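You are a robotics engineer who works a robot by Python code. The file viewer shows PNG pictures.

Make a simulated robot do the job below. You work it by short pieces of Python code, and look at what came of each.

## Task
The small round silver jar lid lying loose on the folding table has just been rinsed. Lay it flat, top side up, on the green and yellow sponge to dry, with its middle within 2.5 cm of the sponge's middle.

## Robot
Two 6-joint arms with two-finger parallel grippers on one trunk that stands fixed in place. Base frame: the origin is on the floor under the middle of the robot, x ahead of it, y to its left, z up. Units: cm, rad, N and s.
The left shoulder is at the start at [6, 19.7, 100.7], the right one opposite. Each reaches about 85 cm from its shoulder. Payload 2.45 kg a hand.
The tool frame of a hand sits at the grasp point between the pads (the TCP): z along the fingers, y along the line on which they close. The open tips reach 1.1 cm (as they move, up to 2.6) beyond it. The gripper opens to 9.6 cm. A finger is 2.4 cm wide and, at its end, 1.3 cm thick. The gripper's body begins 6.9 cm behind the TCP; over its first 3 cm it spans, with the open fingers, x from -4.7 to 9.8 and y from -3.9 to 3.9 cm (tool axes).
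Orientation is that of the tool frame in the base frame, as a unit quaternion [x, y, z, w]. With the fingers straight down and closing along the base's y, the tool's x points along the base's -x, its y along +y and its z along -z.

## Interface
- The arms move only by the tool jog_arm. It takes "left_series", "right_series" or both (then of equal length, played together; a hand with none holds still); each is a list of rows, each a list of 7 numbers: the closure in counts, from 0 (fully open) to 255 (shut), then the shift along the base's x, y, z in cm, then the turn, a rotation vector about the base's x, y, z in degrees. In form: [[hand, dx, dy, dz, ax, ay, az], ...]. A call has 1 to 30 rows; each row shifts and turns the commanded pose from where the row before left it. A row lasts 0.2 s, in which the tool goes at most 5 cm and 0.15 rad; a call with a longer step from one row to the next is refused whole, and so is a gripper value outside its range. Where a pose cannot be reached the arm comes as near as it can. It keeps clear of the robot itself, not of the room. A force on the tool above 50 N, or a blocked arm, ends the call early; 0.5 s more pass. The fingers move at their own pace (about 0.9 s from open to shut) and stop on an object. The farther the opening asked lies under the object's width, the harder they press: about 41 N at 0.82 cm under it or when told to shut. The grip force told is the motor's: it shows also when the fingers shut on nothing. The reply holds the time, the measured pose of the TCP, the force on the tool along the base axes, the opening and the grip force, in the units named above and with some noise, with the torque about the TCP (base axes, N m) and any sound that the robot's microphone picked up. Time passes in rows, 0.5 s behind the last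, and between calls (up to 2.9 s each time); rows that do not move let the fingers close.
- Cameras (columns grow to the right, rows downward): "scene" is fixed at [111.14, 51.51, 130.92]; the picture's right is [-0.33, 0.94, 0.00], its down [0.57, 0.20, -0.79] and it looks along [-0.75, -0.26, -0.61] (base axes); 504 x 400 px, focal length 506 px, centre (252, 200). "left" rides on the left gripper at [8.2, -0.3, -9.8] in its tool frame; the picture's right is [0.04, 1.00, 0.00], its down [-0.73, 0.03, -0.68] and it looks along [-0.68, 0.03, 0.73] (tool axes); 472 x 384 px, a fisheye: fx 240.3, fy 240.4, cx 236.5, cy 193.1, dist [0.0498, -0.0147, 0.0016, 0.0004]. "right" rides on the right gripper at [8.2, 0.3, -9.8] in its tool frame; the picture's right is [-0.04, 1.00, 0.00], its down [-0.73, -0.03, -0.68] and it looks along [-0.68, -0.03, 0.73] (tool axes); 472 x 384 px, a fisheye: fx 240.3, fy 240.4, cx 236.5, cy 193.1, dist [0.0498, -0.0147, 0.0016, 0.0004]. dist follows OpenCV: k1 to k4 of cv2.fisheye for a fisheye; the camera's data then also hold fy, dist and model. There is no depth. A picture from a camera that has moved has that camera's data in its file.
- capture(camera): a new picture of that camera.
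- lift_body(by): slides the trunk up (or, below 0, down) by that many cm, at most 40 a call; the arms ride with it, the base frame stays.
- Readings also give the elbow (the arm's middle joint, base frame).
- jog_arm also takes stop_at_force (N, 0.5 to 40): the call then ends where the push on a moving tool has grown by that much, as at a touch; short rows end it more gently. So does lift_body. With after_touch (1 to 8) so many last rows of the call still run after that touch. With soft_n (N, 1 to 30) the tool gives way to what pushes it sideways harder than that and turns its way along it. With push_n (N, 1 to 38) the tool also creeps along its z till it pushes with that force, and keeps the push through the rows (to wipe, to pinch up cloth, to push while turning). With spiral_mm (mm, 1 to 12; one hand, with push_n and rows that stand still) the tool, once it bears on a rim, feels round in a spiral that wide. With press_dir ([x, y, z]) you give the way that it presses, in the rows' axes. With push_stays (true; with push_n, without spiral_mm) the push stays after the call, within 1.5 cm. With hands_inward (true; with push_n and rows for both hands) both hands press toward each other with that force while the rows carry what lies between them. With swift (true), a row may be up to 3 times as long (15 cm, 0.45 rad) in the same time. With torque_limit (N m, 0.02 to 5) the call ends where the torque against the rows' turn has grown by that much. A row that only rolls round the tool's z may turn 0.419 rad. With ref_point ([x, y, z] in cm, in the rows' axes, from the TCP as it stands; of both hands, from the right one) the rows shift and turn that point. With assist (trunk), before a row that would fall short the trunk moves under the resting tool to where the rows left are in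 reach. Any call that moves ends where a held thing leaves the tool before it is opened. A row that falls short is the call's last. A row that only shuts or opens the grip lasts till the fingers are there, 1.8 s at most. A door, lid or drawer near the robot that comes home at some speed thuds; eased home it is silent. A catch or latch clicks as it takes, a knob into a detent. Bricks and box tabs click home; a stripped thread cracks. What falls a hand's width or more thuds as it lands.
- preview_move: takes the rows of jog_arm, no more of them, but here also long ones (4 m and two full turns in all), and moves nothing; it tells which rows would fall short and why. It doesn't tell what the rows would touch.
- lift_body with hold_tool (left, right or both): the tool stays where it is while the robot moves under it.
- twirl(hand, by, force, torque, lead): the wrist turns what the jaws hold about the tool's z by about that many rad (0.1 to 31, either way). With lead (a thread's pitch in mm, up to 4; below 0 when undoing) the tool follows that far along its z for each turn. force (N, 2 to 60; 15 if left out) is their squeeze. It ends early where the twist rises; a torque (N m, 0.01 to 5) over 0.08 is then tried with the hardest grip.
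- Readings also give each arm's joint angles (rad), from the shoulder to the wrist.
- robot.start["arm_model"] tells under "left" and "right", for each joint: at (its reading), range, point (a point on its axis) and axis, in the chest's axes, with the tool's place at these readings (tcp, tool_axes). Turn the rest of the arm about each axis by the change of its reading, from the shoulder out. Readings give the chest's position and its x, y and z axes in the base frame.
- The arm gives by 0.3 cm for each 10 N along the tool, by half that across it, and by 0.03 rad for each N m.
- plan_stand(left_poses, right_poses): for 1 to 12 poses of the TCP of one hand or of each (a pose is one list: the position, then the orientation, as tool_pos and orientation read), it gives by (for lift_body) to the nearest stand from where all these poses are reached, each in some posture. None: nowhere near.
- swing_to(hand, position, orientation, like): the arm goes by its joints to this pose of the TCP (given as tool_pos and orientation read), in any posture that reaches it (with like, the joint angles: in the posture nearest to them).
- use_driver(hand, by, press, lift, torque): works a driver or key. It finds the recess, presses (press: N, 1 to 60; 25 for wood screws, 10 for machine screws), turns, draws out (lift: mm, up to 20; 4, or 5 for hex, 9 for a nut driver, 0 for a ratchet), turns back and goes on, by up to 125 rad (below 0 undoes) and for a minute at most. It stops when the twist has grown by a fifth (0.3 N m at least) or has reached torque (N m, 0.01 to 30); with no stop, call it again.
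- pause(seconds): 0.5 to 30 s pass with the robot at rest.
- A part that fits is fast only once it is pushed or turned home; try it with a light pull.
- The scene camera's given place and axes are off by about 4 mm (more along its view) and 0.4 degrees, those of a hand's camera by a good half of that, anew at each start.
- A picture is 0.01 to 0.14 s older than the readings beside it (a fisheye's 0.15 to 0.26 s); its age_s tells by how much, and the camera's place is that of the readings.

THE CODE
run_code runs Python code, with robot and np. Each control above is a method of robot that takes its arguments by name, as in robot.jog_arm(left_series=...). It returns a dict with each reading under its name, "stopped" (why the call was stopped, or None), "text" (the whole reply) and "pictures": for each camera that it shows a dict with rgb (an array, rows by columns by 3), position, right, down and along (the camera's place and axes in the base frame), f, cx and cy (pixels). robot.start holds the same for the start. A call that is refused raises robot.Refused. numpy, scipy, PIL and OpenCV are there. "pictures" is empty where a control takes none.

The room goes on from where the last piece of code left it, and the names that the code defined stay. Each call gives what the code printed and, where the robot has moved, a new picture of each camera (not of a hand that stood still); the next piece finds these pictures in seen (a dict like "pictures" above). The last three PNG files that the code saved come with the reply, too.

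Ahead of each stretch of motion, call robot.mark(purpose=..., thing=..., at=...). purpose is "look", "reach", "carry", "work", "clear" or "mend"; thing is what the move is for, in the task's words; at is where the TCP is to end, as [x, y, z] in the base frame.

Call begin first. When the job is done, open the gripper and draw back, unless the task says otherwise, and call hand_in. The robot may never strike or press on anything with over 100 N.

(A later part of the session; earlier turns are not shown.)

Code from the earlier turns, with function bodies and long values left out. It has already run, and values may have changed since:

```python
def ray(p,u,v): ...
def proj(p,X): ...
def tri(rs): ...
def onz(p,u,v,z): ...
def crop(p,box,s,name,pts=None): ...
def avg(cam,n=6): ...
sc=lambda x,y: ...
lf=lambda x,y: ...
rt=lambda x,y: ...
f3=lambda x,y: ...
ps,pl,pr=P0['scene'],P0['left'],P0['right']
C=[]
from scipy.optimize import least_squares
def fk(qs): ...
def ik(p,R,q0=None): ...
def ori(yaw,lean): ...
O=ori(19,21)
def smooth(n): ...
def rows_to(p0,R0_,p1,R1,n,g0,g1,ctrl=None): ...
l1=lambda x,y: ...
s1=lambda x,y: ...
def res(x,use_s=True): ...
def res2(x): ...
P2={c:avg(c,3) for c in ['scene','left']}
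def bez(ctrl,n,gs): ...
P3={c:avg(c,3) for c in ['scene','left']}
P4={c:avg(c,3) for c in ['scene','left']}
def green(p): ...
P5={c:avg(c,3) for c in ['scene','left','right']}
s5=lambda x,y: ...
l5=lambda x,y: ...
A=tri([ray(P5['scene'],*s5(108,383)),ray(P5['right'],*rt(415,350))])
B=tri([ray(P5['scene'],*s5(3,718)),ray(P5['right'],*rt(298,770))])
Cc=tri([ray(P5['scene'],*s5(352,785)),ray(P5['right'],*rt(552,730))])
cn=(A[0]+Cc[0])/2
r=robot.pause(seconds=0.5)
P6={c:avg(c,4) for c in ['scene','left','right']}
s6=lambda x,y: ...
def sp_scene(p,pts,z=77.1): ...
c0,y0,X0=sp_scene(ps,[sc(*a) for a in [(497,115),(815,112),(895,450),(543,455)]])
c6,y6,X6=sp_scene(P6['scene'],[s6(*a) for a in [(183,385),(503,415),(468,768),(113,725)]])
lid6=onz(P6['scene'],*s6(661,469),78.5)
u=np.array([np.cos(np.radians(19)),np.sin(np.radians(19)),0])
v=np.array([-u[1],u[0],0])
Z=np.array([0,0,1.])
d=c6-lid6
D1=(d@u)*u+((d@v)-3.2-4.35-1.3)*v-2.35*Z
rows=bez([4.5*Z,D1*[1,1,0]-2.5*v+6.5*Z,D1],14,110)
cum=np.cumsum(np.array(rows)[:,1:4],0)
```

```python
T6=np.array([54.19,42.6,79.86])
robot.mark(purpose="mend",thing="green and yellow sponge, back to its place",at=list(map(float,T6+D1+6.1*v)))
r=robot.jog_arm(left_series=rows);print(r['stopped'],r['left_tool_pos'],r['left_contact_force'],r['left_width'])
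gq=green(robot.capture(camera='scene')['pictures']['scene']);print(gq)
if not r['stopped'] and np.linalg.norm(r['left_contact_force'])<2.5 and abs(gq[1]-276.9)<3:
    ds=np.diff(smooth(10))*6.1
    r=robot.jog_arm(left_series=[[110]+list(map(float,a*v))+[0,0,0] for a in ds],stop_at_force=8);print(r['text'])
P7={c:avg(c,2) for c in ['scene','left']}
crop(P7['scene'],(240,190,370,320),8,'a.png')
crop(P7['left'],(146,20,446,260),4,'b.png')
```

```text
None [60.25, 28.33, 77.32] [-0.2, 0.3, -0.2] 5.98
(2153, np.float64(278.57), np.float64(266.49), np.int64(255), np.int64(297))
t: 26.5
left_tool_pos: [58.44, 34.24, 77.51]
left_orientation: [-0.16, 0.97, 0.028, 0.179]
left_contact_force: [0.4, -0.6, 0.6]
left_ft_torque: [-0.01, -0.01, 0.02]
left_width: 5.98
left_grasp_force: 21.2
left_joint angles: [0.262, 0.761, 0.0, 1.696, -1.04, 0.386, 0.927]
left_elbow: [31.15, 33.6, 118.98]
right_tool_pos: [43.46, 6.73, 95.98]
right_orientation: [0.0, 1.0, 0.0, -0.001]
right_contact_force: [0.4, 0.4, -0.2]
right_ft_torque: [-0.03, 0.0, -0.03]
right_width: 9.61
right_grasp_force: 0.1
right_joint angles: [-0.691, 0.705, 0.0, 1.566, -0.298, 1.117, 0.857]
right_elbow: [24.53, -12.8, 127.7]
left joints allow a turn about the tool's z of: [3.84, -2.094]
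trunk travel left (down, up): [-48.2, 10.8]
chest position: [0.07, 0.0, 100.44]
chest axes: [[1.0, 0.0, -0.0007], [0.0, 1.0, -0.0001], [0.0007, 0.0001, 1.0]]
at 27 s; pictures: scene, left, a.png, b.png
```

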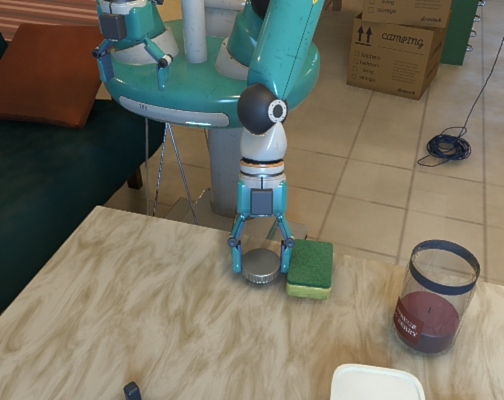

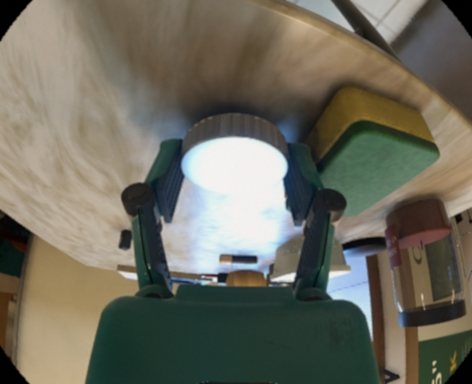

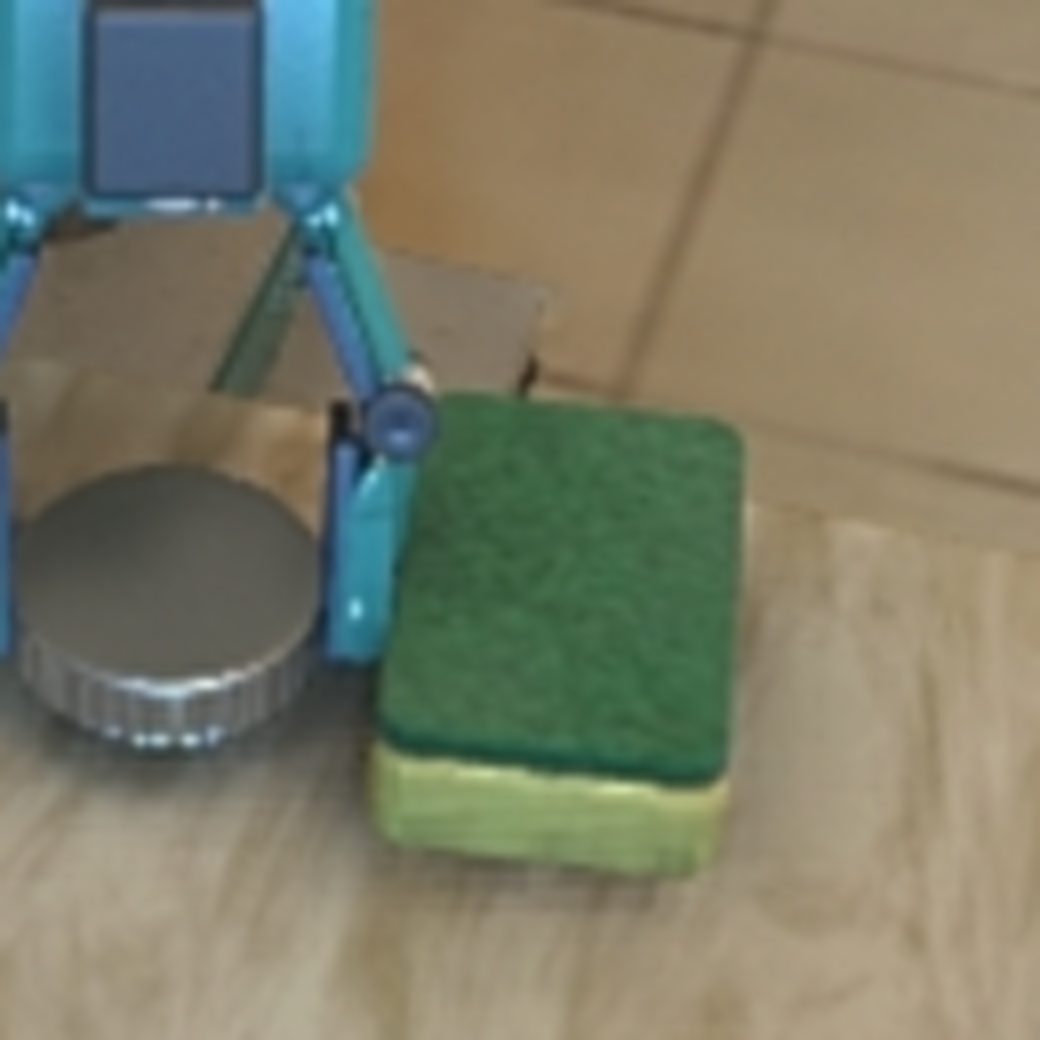

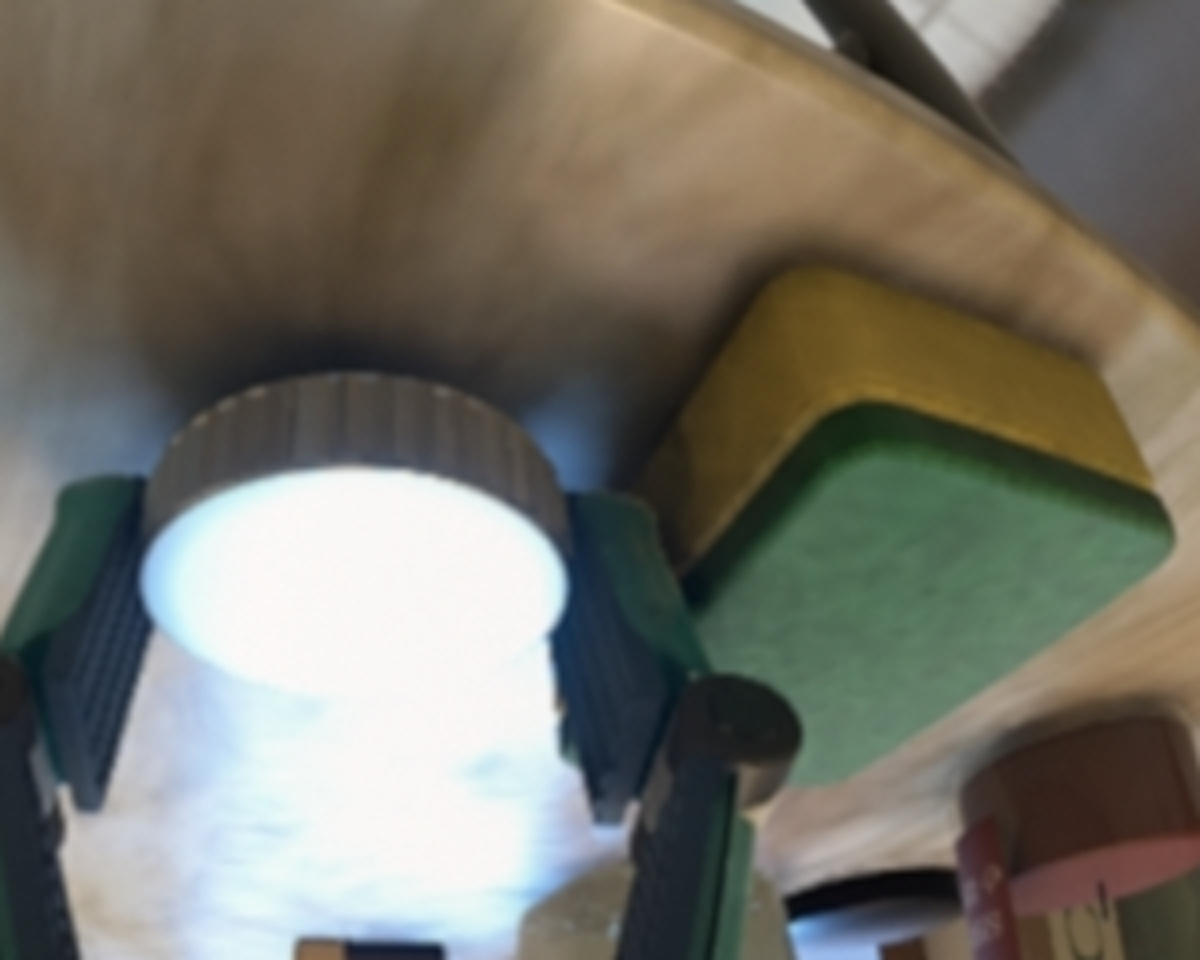

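```python
P7={c:avg(c,4) for c in ['scene','left','right']}
c7,y7,X7=sp_scene(P7['scene'],[s6(*a) for a in [(428,387),(748,418),(731,770),(374,730)]]);print(c7,y7,c7-c0,np.linalg.norm(c7-c0))
a=np.vstack([P6['left']['rgb'][100:200,165:305],P7['left']['rgb'][100:200,165:305]])
crop(a,(0,0,140,200),7,'a.png')
crop(P7['scene'],(220,225,340,305),10,'b.png')
crop(P7['right'],(350,110,470,210),9,'c.png')
print(P6['left']['position'],P7['left']['position'],P2['left']['position'],P3['left']['position'],P4['left']['position'])
```

```text
[56.2  41.57 77.1 ] 10.073684737764832 [ 1.89 -1.02  0.  ] 2.1458627773989076
[43.63 38.62 86.12] [48.03 30.19 83.75] [58.9  35.91 83.02] [43.61 38.35 87.24] [43.61 38.63 86.16]
at 27 s; pictures: a.png, b.png, c.png
```

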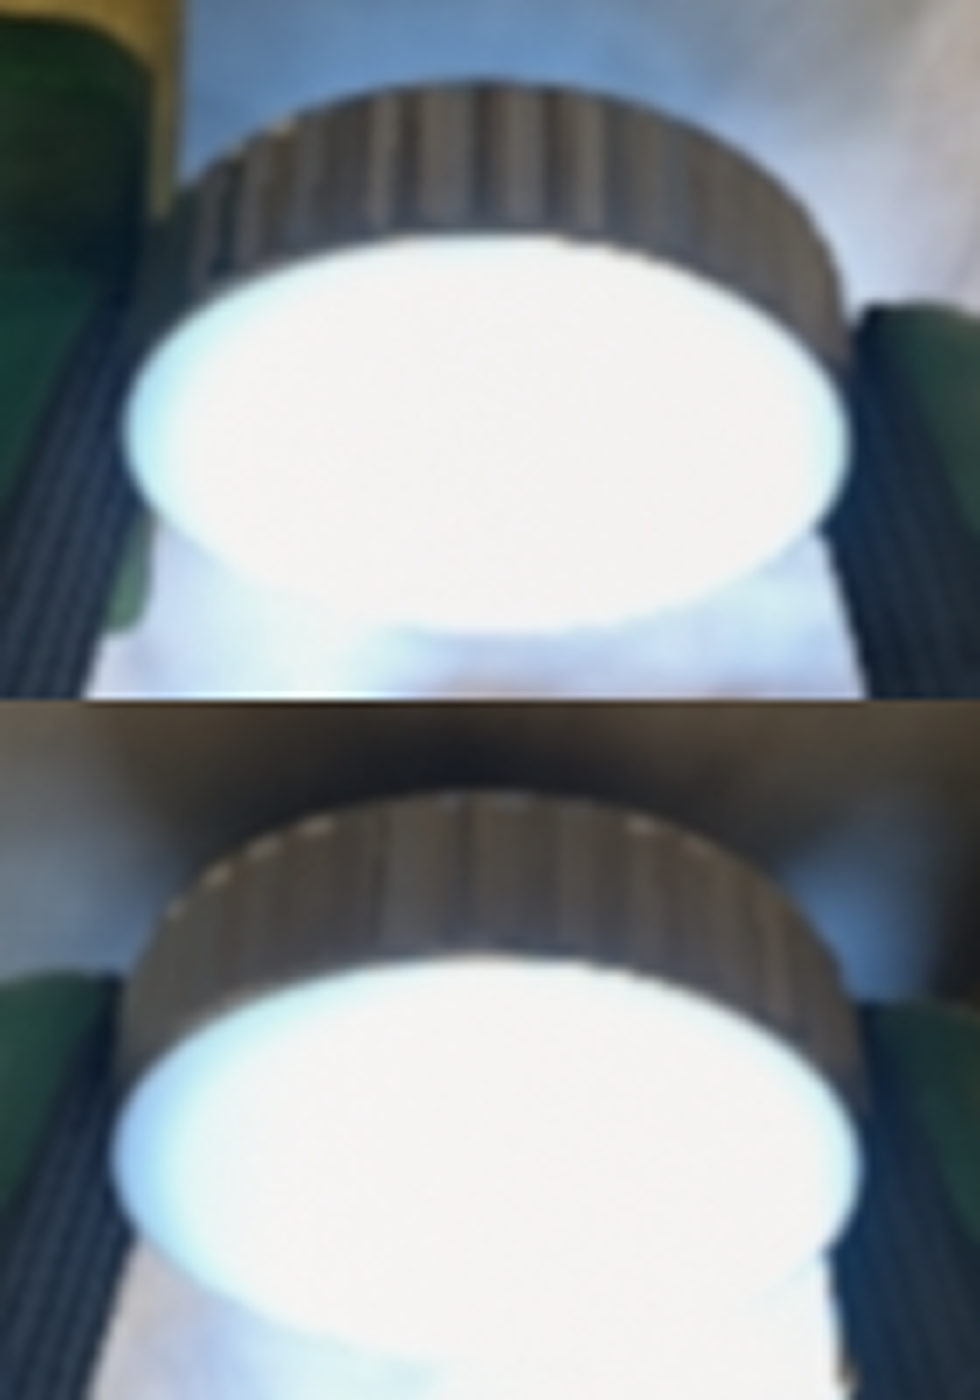

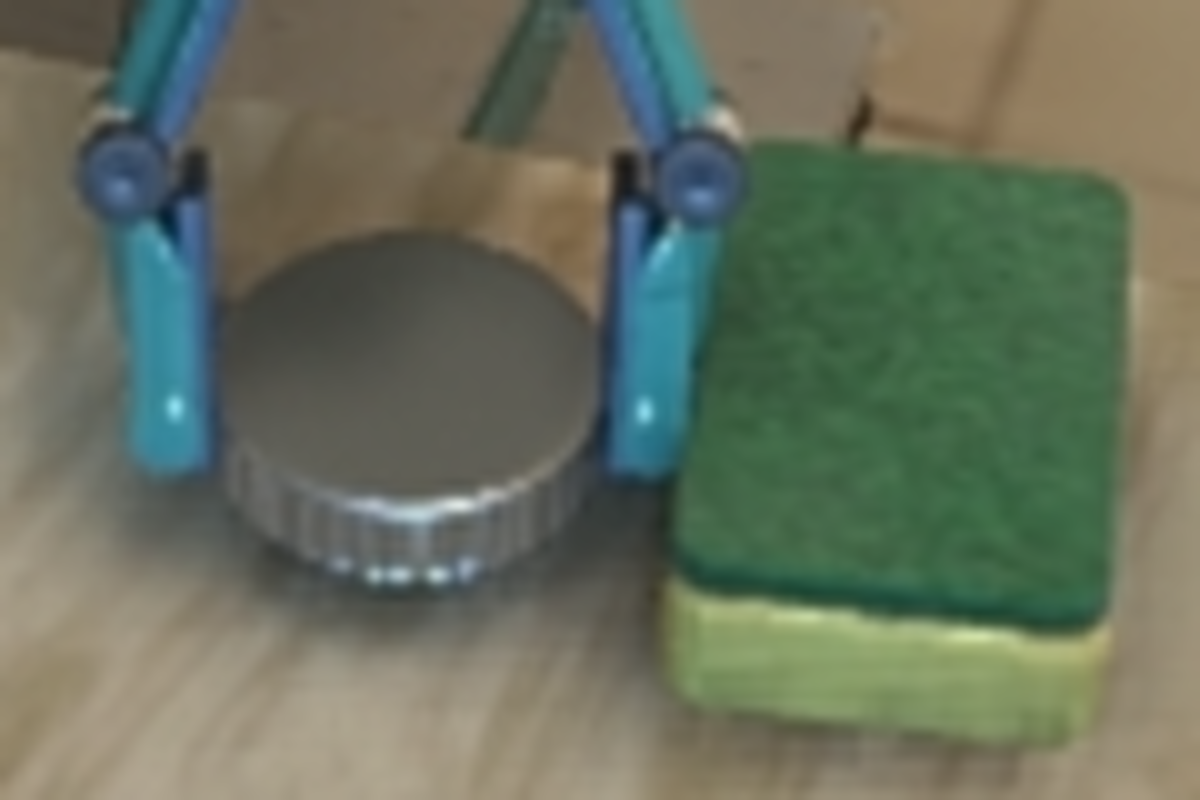

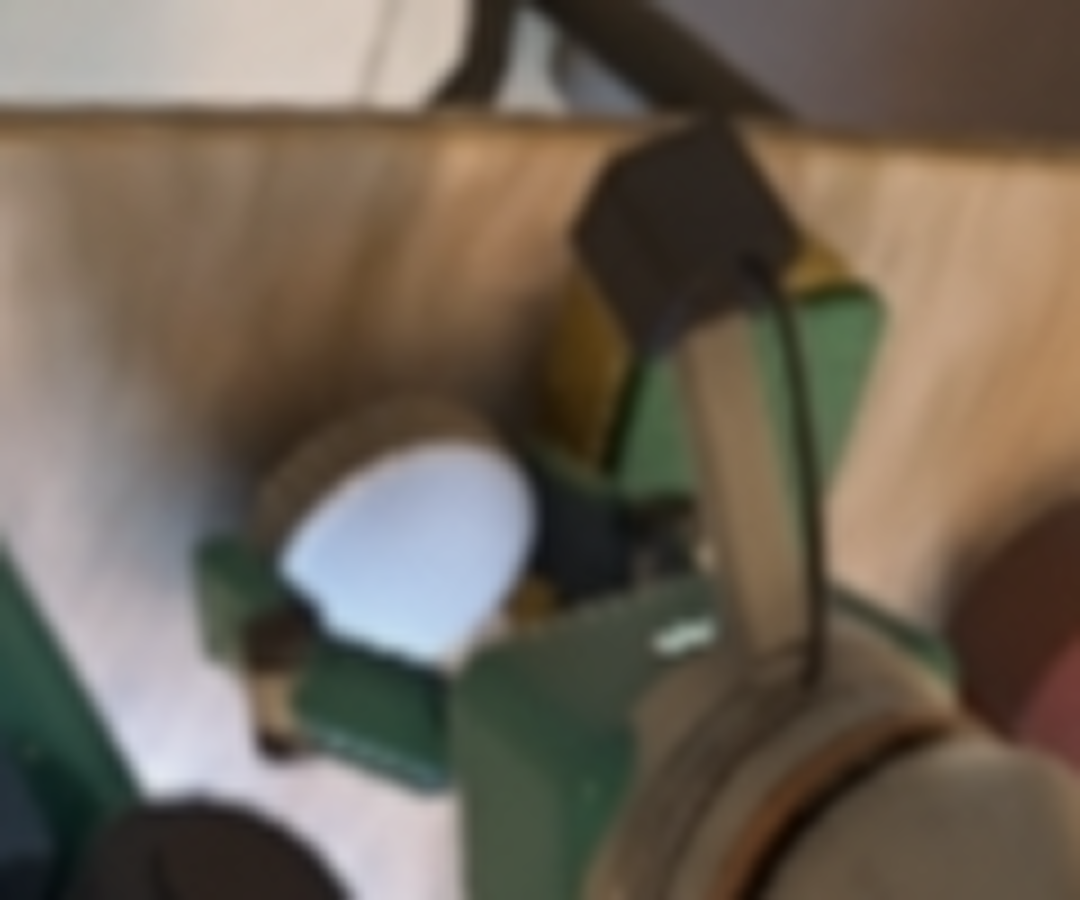

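```python
k=lambda x,y:(165+x/7-.5,100+(y%700)/7-.5)
def fitlid(p,top,bot,x0,H=1.38,R=3.04,tilt=True):
    def f(x):
        c=x[:3];n=Z+(x[3] if tilt else 0)*u;n=n/np.linalg.norm(n);e=[]
        for pts,cc in [(top,c),(bot,c-H*n)]:
            for a in pts:
                o,d=ray(p,*k(*a));X=o+d*((cc-o)@n)/(d@n);e.append(np.linalg.norm(X-cc)-R)
        return e+[x[3]*1e-3]
    s=least_squares(f,list(x0)+[0]);d=s.x[:3]-p['position']
    print(s.x[:3],'rel',np.array([d@u,d@v,d[2]]),'tilt',np.degrees(s.x[3]).round(1),np.abs(s.fun).max().round(2));return s.x
for t in [False,True]:
    L6=fitlid(P6['left'],[(124,425),(200,312),(350,247),(490,234),(650,262),(780,334),(850,440),(820,525),(160,520),(500,634)],[(300,120),(490,77),(700,135),(800,222)],[54.6,42.7,78.5],tilt=t)
    L7=fitlid(P7['left'],[(113,1150),(200,1030),(350,969),(490,956),(650,982),(780,1047),(861,1165),(830,1252),(145,1243),(300,1333)],[(300,822),(490,788),(700,838),(800,915),(180,900)],[58.7,34.4,76.4],tilt=t)
lid7=onz(P7['scene'],220+410/10-.5,225+372/10-.5,78.5+L7[2]-L6[2]);print(lid7,lid6+(L7-L6)[:3])
```

```text
[54.83 42.61 78.49] rel [11.89  0.12 -7.63] tilt 0.0 0.14
[58.87 34.07 76.61] rel [11.51  0.13 -7.14] tilt 0.0 0.13
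[54.78 42.58 78.53] rel [11.83  0.12 -7.59] tilt 0.6 0.14
[58.79 34.03 76.66] rel [11.42  0.13 -7.09] tilt 1.0 0.13
[58.53 34.33 76.63] [58.48 34.24 76.63]
at 27 s; pictures: none, as the robot has not moved
```

```python
Dxy=(c7-lid7)*[1,1,0]
rows=bez([-2.0*v+6.5*Z,Dxy+6.0*Z,Dxy+3.0*Z],16,110)
cum=np.cumsum(np.array(rows)[:,1:4],0);print(np.c_[cum@u,cum@v,cum[:,2]])
pv=robot.preview_move(left_series=rows)['text'];print(pv)
if 'every row' in pv:
    robot.mark(purpose="carry",thing="jar lid onto the green and yellow sponge",at=[56.1,41.5,79.75])
    r=robot.jog_arm(left_series=rows);print(r['text'])
P8={c:avg(c,4) for c in ['scene','left','right']}
print(P8['left']['position']-P6['left']['position'])
crop(P8['scene'],(250,200,380,320),8,'a.png')
crop(P8['left'],(86,20,386,260),4,'b.png')
```

```text
[[ 0.   -0.06  0.22]
 [ 0.   -0.2   0.8 ]
 [ 0.   -0.27  1.62]
 [ 0.01 -0.17  2.55]
 [ 0.02  0.22  3.45]
 [ 0.04  0.91  4.21]
 [ 0.06  1.89  4.76]
 [ 0.08  3.05  5.06]
 [ 0.1   4.26  5.12]
 [ 0.12  5.39  4.95]
 [ 0.14  6.32  4.63]
 [ 0.15  6.98  4.21]
 [ 0.15  7.37  3.76]
 [ 0.16  7.55  3.37]
 [ 0.16  7.6   3.1 ]
 [ 0.16  7.6   3.  ]]
every row is in reach
t: 30.0
left_tool_pos: [56.08, 41.54, 80.54]
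left_orientation: [-0.16, 0.97, 0.028, 0.179]
left_contact_force: [0.7, 0.2, 0.0]
left_ft_torque: [-0.02, 0.0, 0.02]
left_width: 5.98
left_grasp_force: 20.9
left_joint angles: [0.396, 0.649, 0.0, 1.689, -0.77, 0.387, 0.529]
left_elbow: [27.31, 36.93, 120.79]
right_tool_pos: [43.45, 6.72, 95.98]
right_orientation: [0.0, 1.0, 0.0, -0.001]
right_contact_force: [-0.3, 0.7, 0.5]
right_ft_torque: [0.03, -0.02, -0.04]
right_width: 9.61
right_grasp_force: 0.1
right_joint angles: [-0.691, 0.705, 0.0, 1.566, -0.298, 1.117, 0.857]
right_elbow: [24.53, -12.8, 127.7]
left joints allow a turn about the tool's z of: [3.491, -2.443]
trunk travel left (down, up): [-48.2, 10.8]
chest position: [0.06, 0.0, 100.44]
chest axes: [[1.0, 0.0, -0.0006], [0.0, 1.0, -0.0001], [0.0006, 0.0001, 1.0]]
[ 1.97 -1.1   0.63]
at 30 s; pictures: scene, left, a.png, b.png
```

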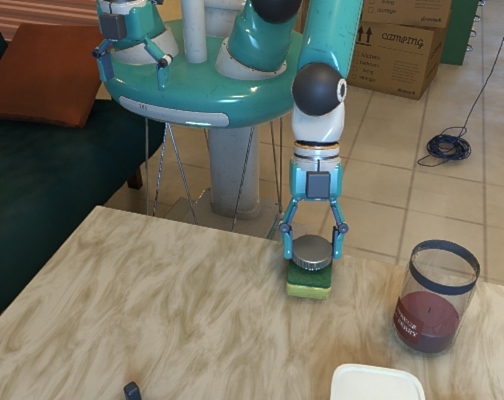

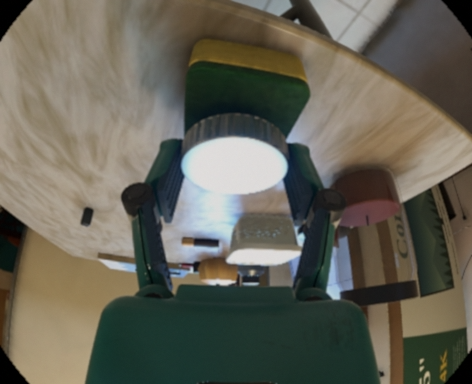

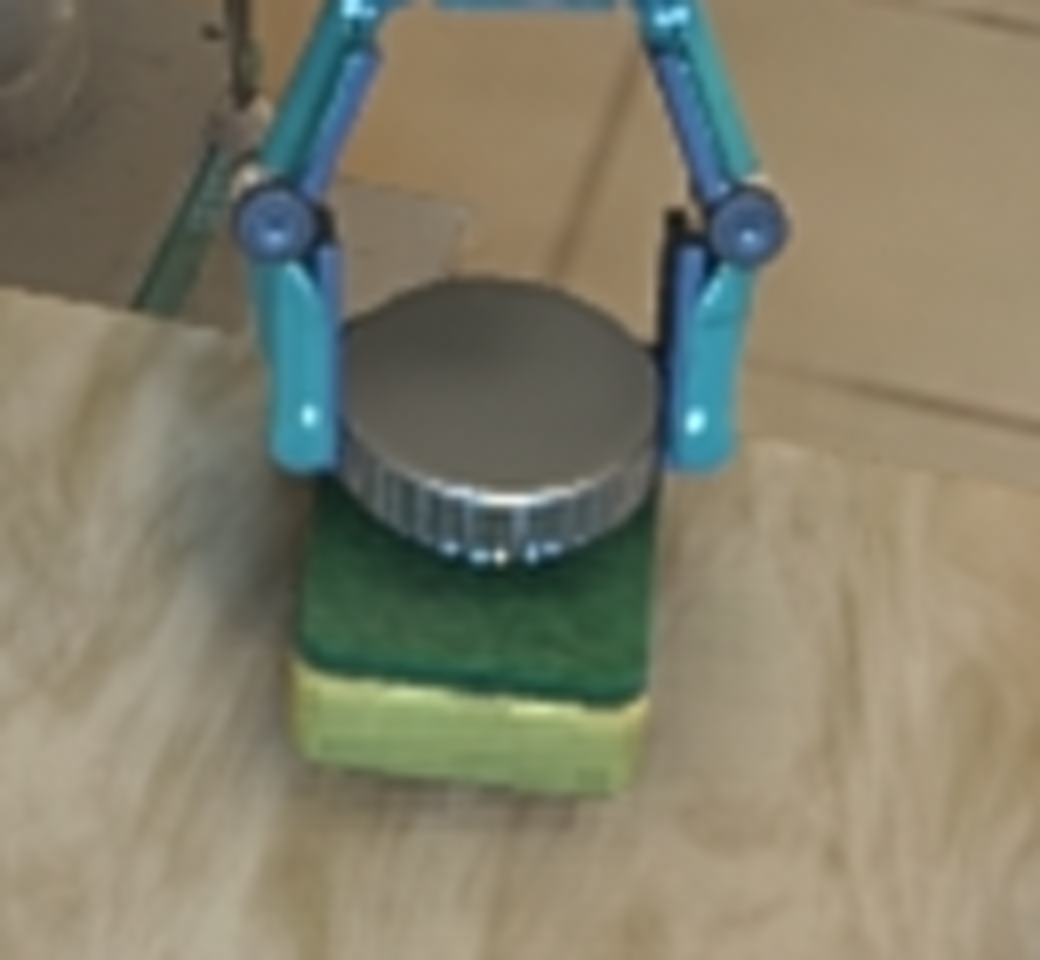

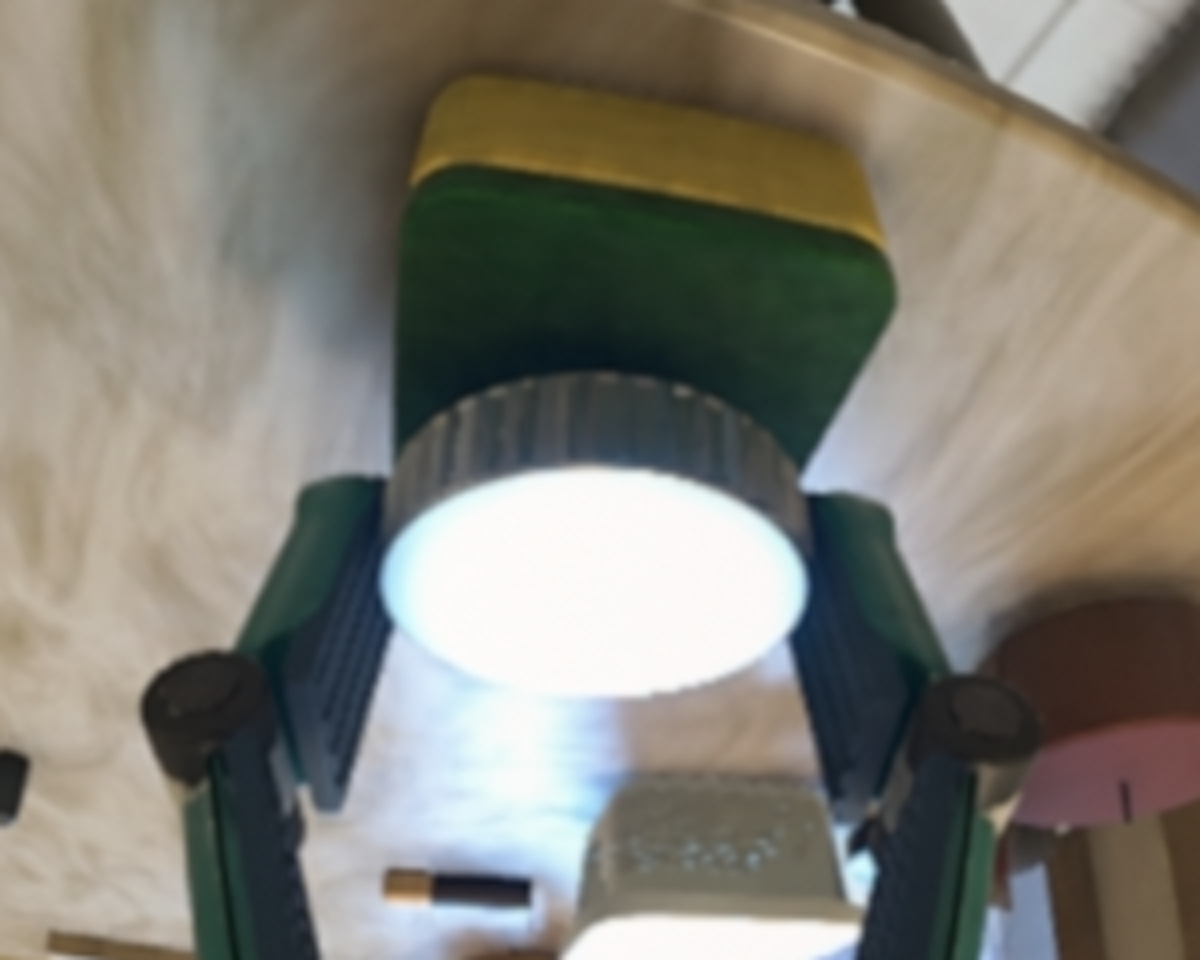

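```python
robot.mark(purpose="carry",thing="jar lid onto the green and yellow sponge",at=[56.1,41.5,79.7])
r=robot.jog_arm(left_series=[[110,0,0,-0.2,0,0,0],[110,0,0,-0.3,0,0,0],[110,0,0,-0.2,0,0,0],[110,0,0,-0.1,0,0,0],[95,0,0,0,0,0,0],[70,0,0,0,0,0,0],[40,0,0,0,0,0,0]]);print(r['text'])
P9={c:avg(c,2) for c in ['scene','left']}
crop(P9['scene'],(250,200,380,320),8,'a.png')
crop(P9['left'],(86,20,386,260),4,'b.png')
```

```text
t: 32.1
left_tool_pos: [55.98, 41.41, 79.73]
left_orientation: [-0.16, 0.97, 0.028, 0.178]
left_contact_force: [0.3, -0.7, 0.4]
left_mean force: [0.16, -0.15, -0.13]
left_ft_torque: [0.02, -0.01, -0.01]
left_width: 8.1
left_grasp_force: 0.0
left_joint angles: [0.401, 0.665, 0.0, 1.689, -0.791, 0.377, 0.548]
left_elbow: [27.74, 36.68, 120.19]
right_tool_pos: [43.45, 6.73, 95.98]
right_orientation: [0.0, 1.0, 0.0, -0.001]
right_contact_force: [-0.1, -0.8, -0.1]
right_mean force: [-0.18, 0.09, 0.03]
right_ft_torque: [-0.01, -0.02, 0.01]
right_width: 9.61
right_grasp_force: 0.0
right_joint angles: [-0.691, 0.705, 0.0, 1.566, -0.298, 1.117, 0.857]
right_elbow: [24.53, -12.8, 127.7]
left joints allow a turn about the tool's z of: [3.491, -2.443]
trunk travel left (down, up): [-48.2, 10.8]
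chest position: [0.07, -0.01, 100.44]
chest axes: [[1.0, 0.0, -0.0007], [0.0, 1.0, 0.0], [0.0007, 0.0, 1.0]]
at 32 s; pictures: scene, left, a.png, b.png
```

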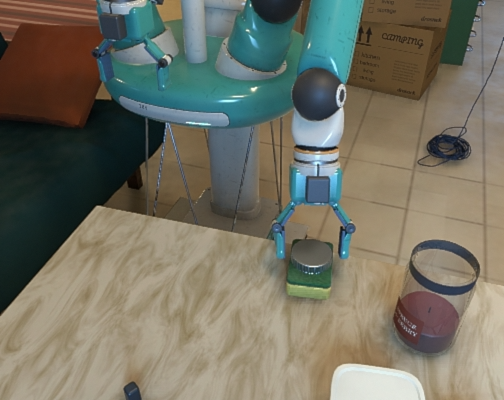

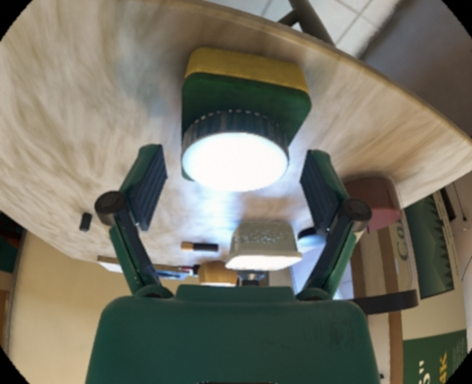

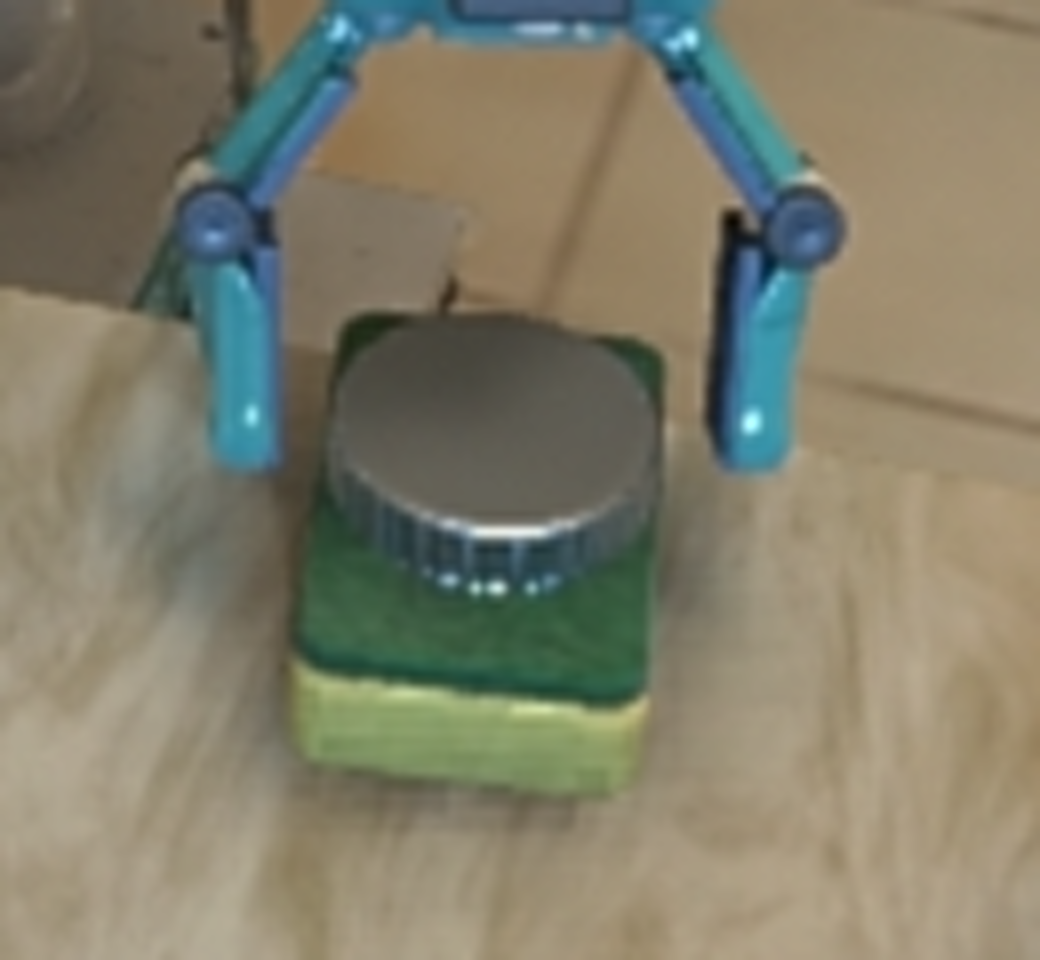

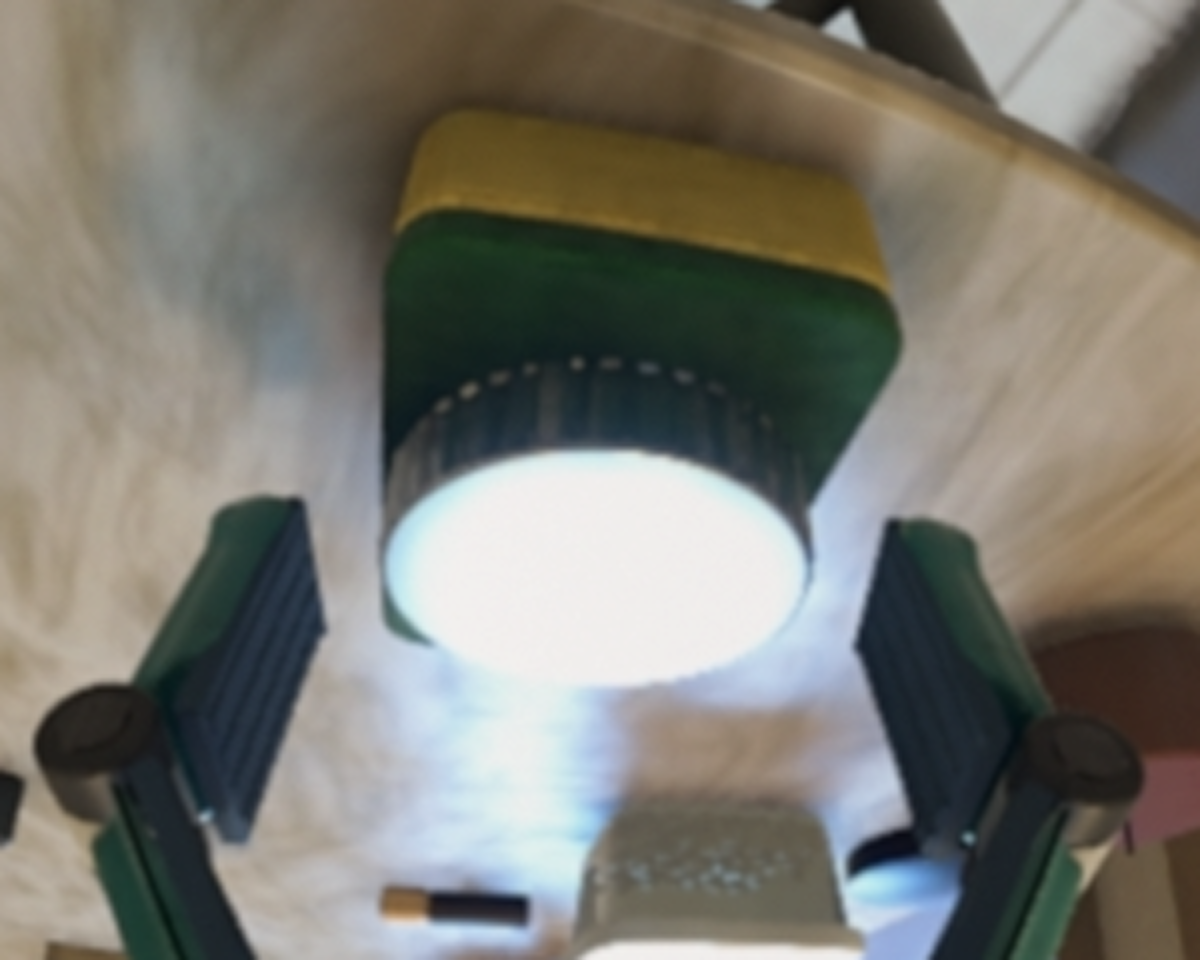

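```python
T9=np.array(r['left_tool_pos']);end=T9-7*u+14*Z
rows=rows_to(T9,O,end,O,8,40,0,ctrl=T9-1.5*u+8*Z)
robot.mark(purpose="clear",thing="jar lid on the sponge",at=list(map(float,end)))
r=robot.jog_arm(left_series=rows);print(r['stopped'],r['left_tool_pos'],r['left_width'])
PA={c:avg(c,4) for c in ['scene','left','right']}
s8=lambda x,y:(250+x/8-.5,200+y/8-.5)
lidf=onz(PA['scene'],*s8(495,426),78.5);print(lidf,c7,np.linalg.norm((lidf-c7)[:2]))
ring=[lidf+3.05*np.array([np.cos(a),np.sin(a),0]) for a in np.linspace(0,6.28,16)]
crop(PA['scene'],(250,200,380,320),8,'a.png',proj(PA['scene'],np.vstack([X7,ring,lidf])))
crop(PA['right'],(370,110,470,210),9,'b.png')
```

```text
None [49.25, 39.09, 93.76] 9.34
[56.   41.51 78.5 ] [56.2  41.57 77.1 ] 0.21204729216456664
at 34 s; pictures: scene, left, a.png, b.png
```

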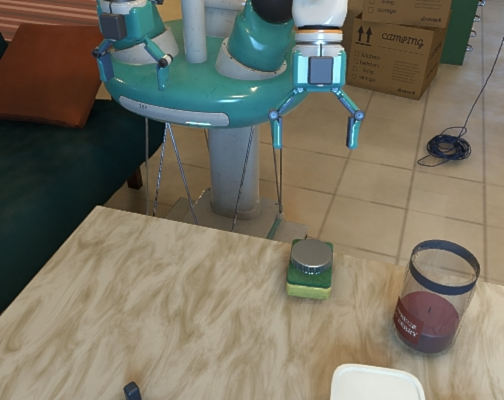

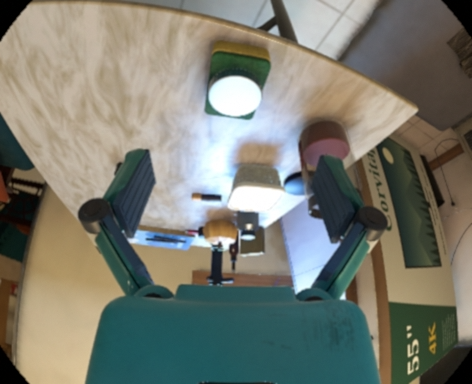

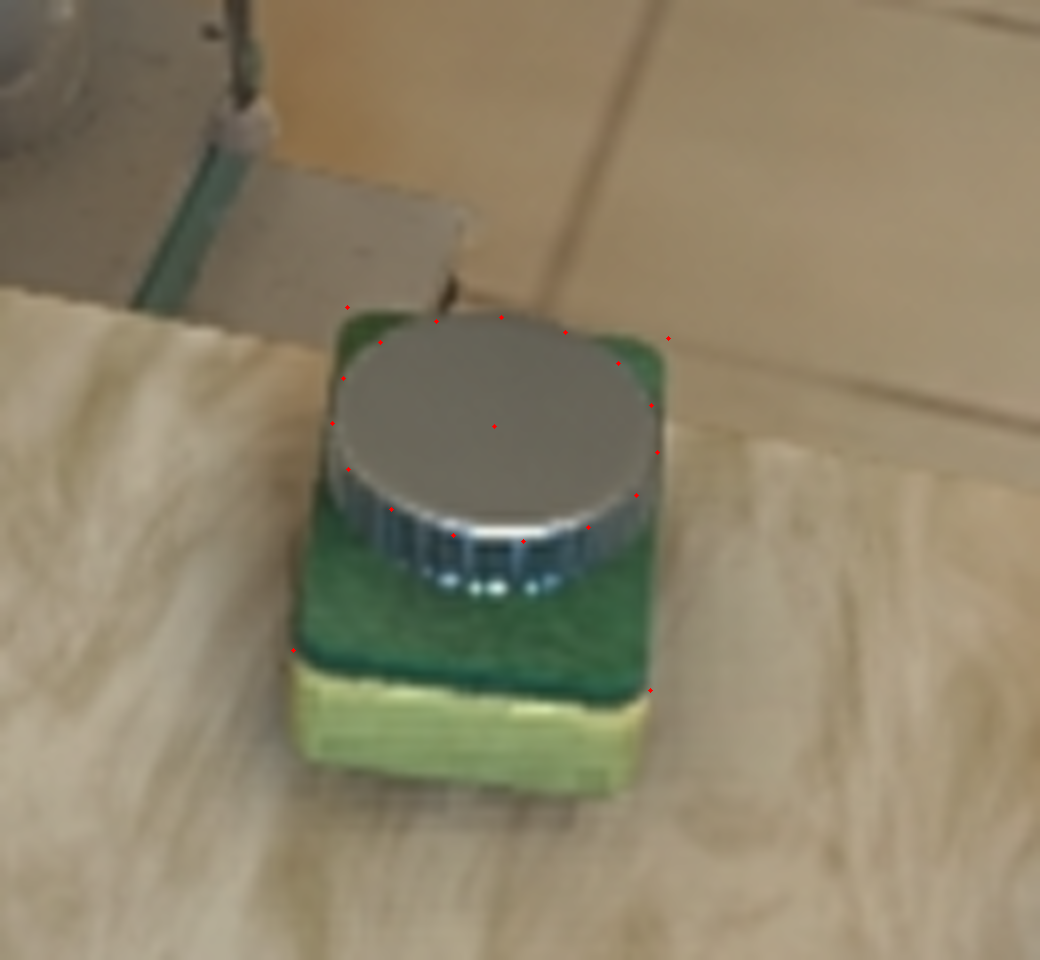

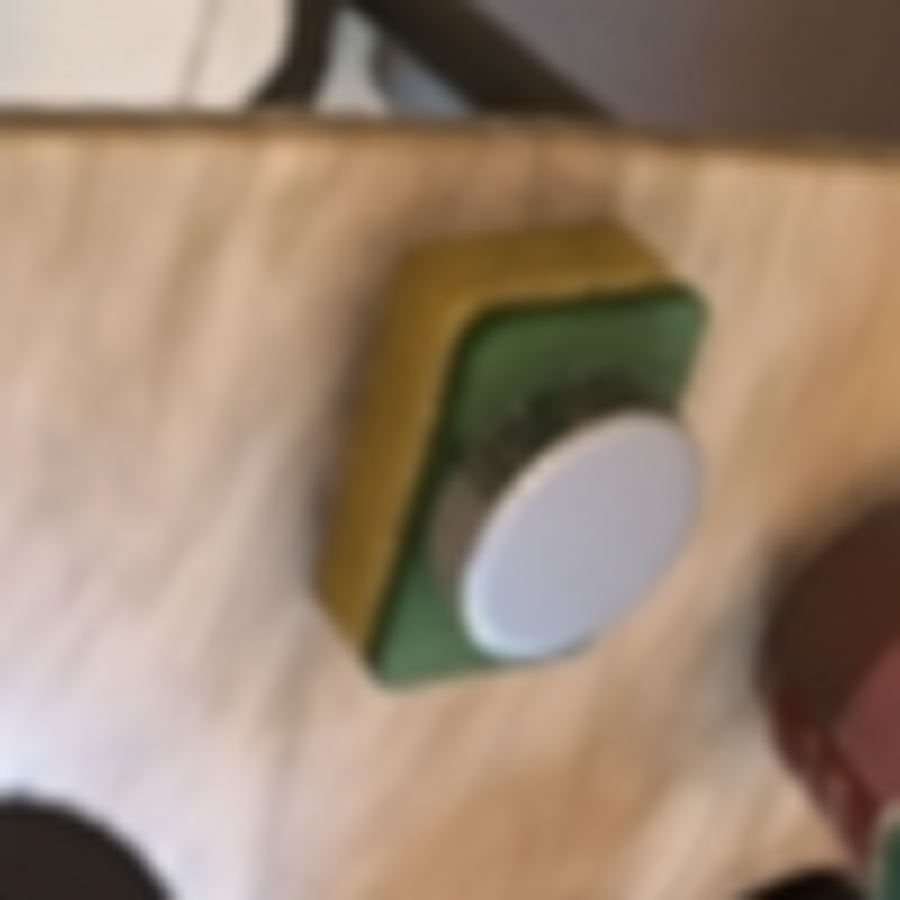

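Request:
hand_in()

```text
Handed in.
```

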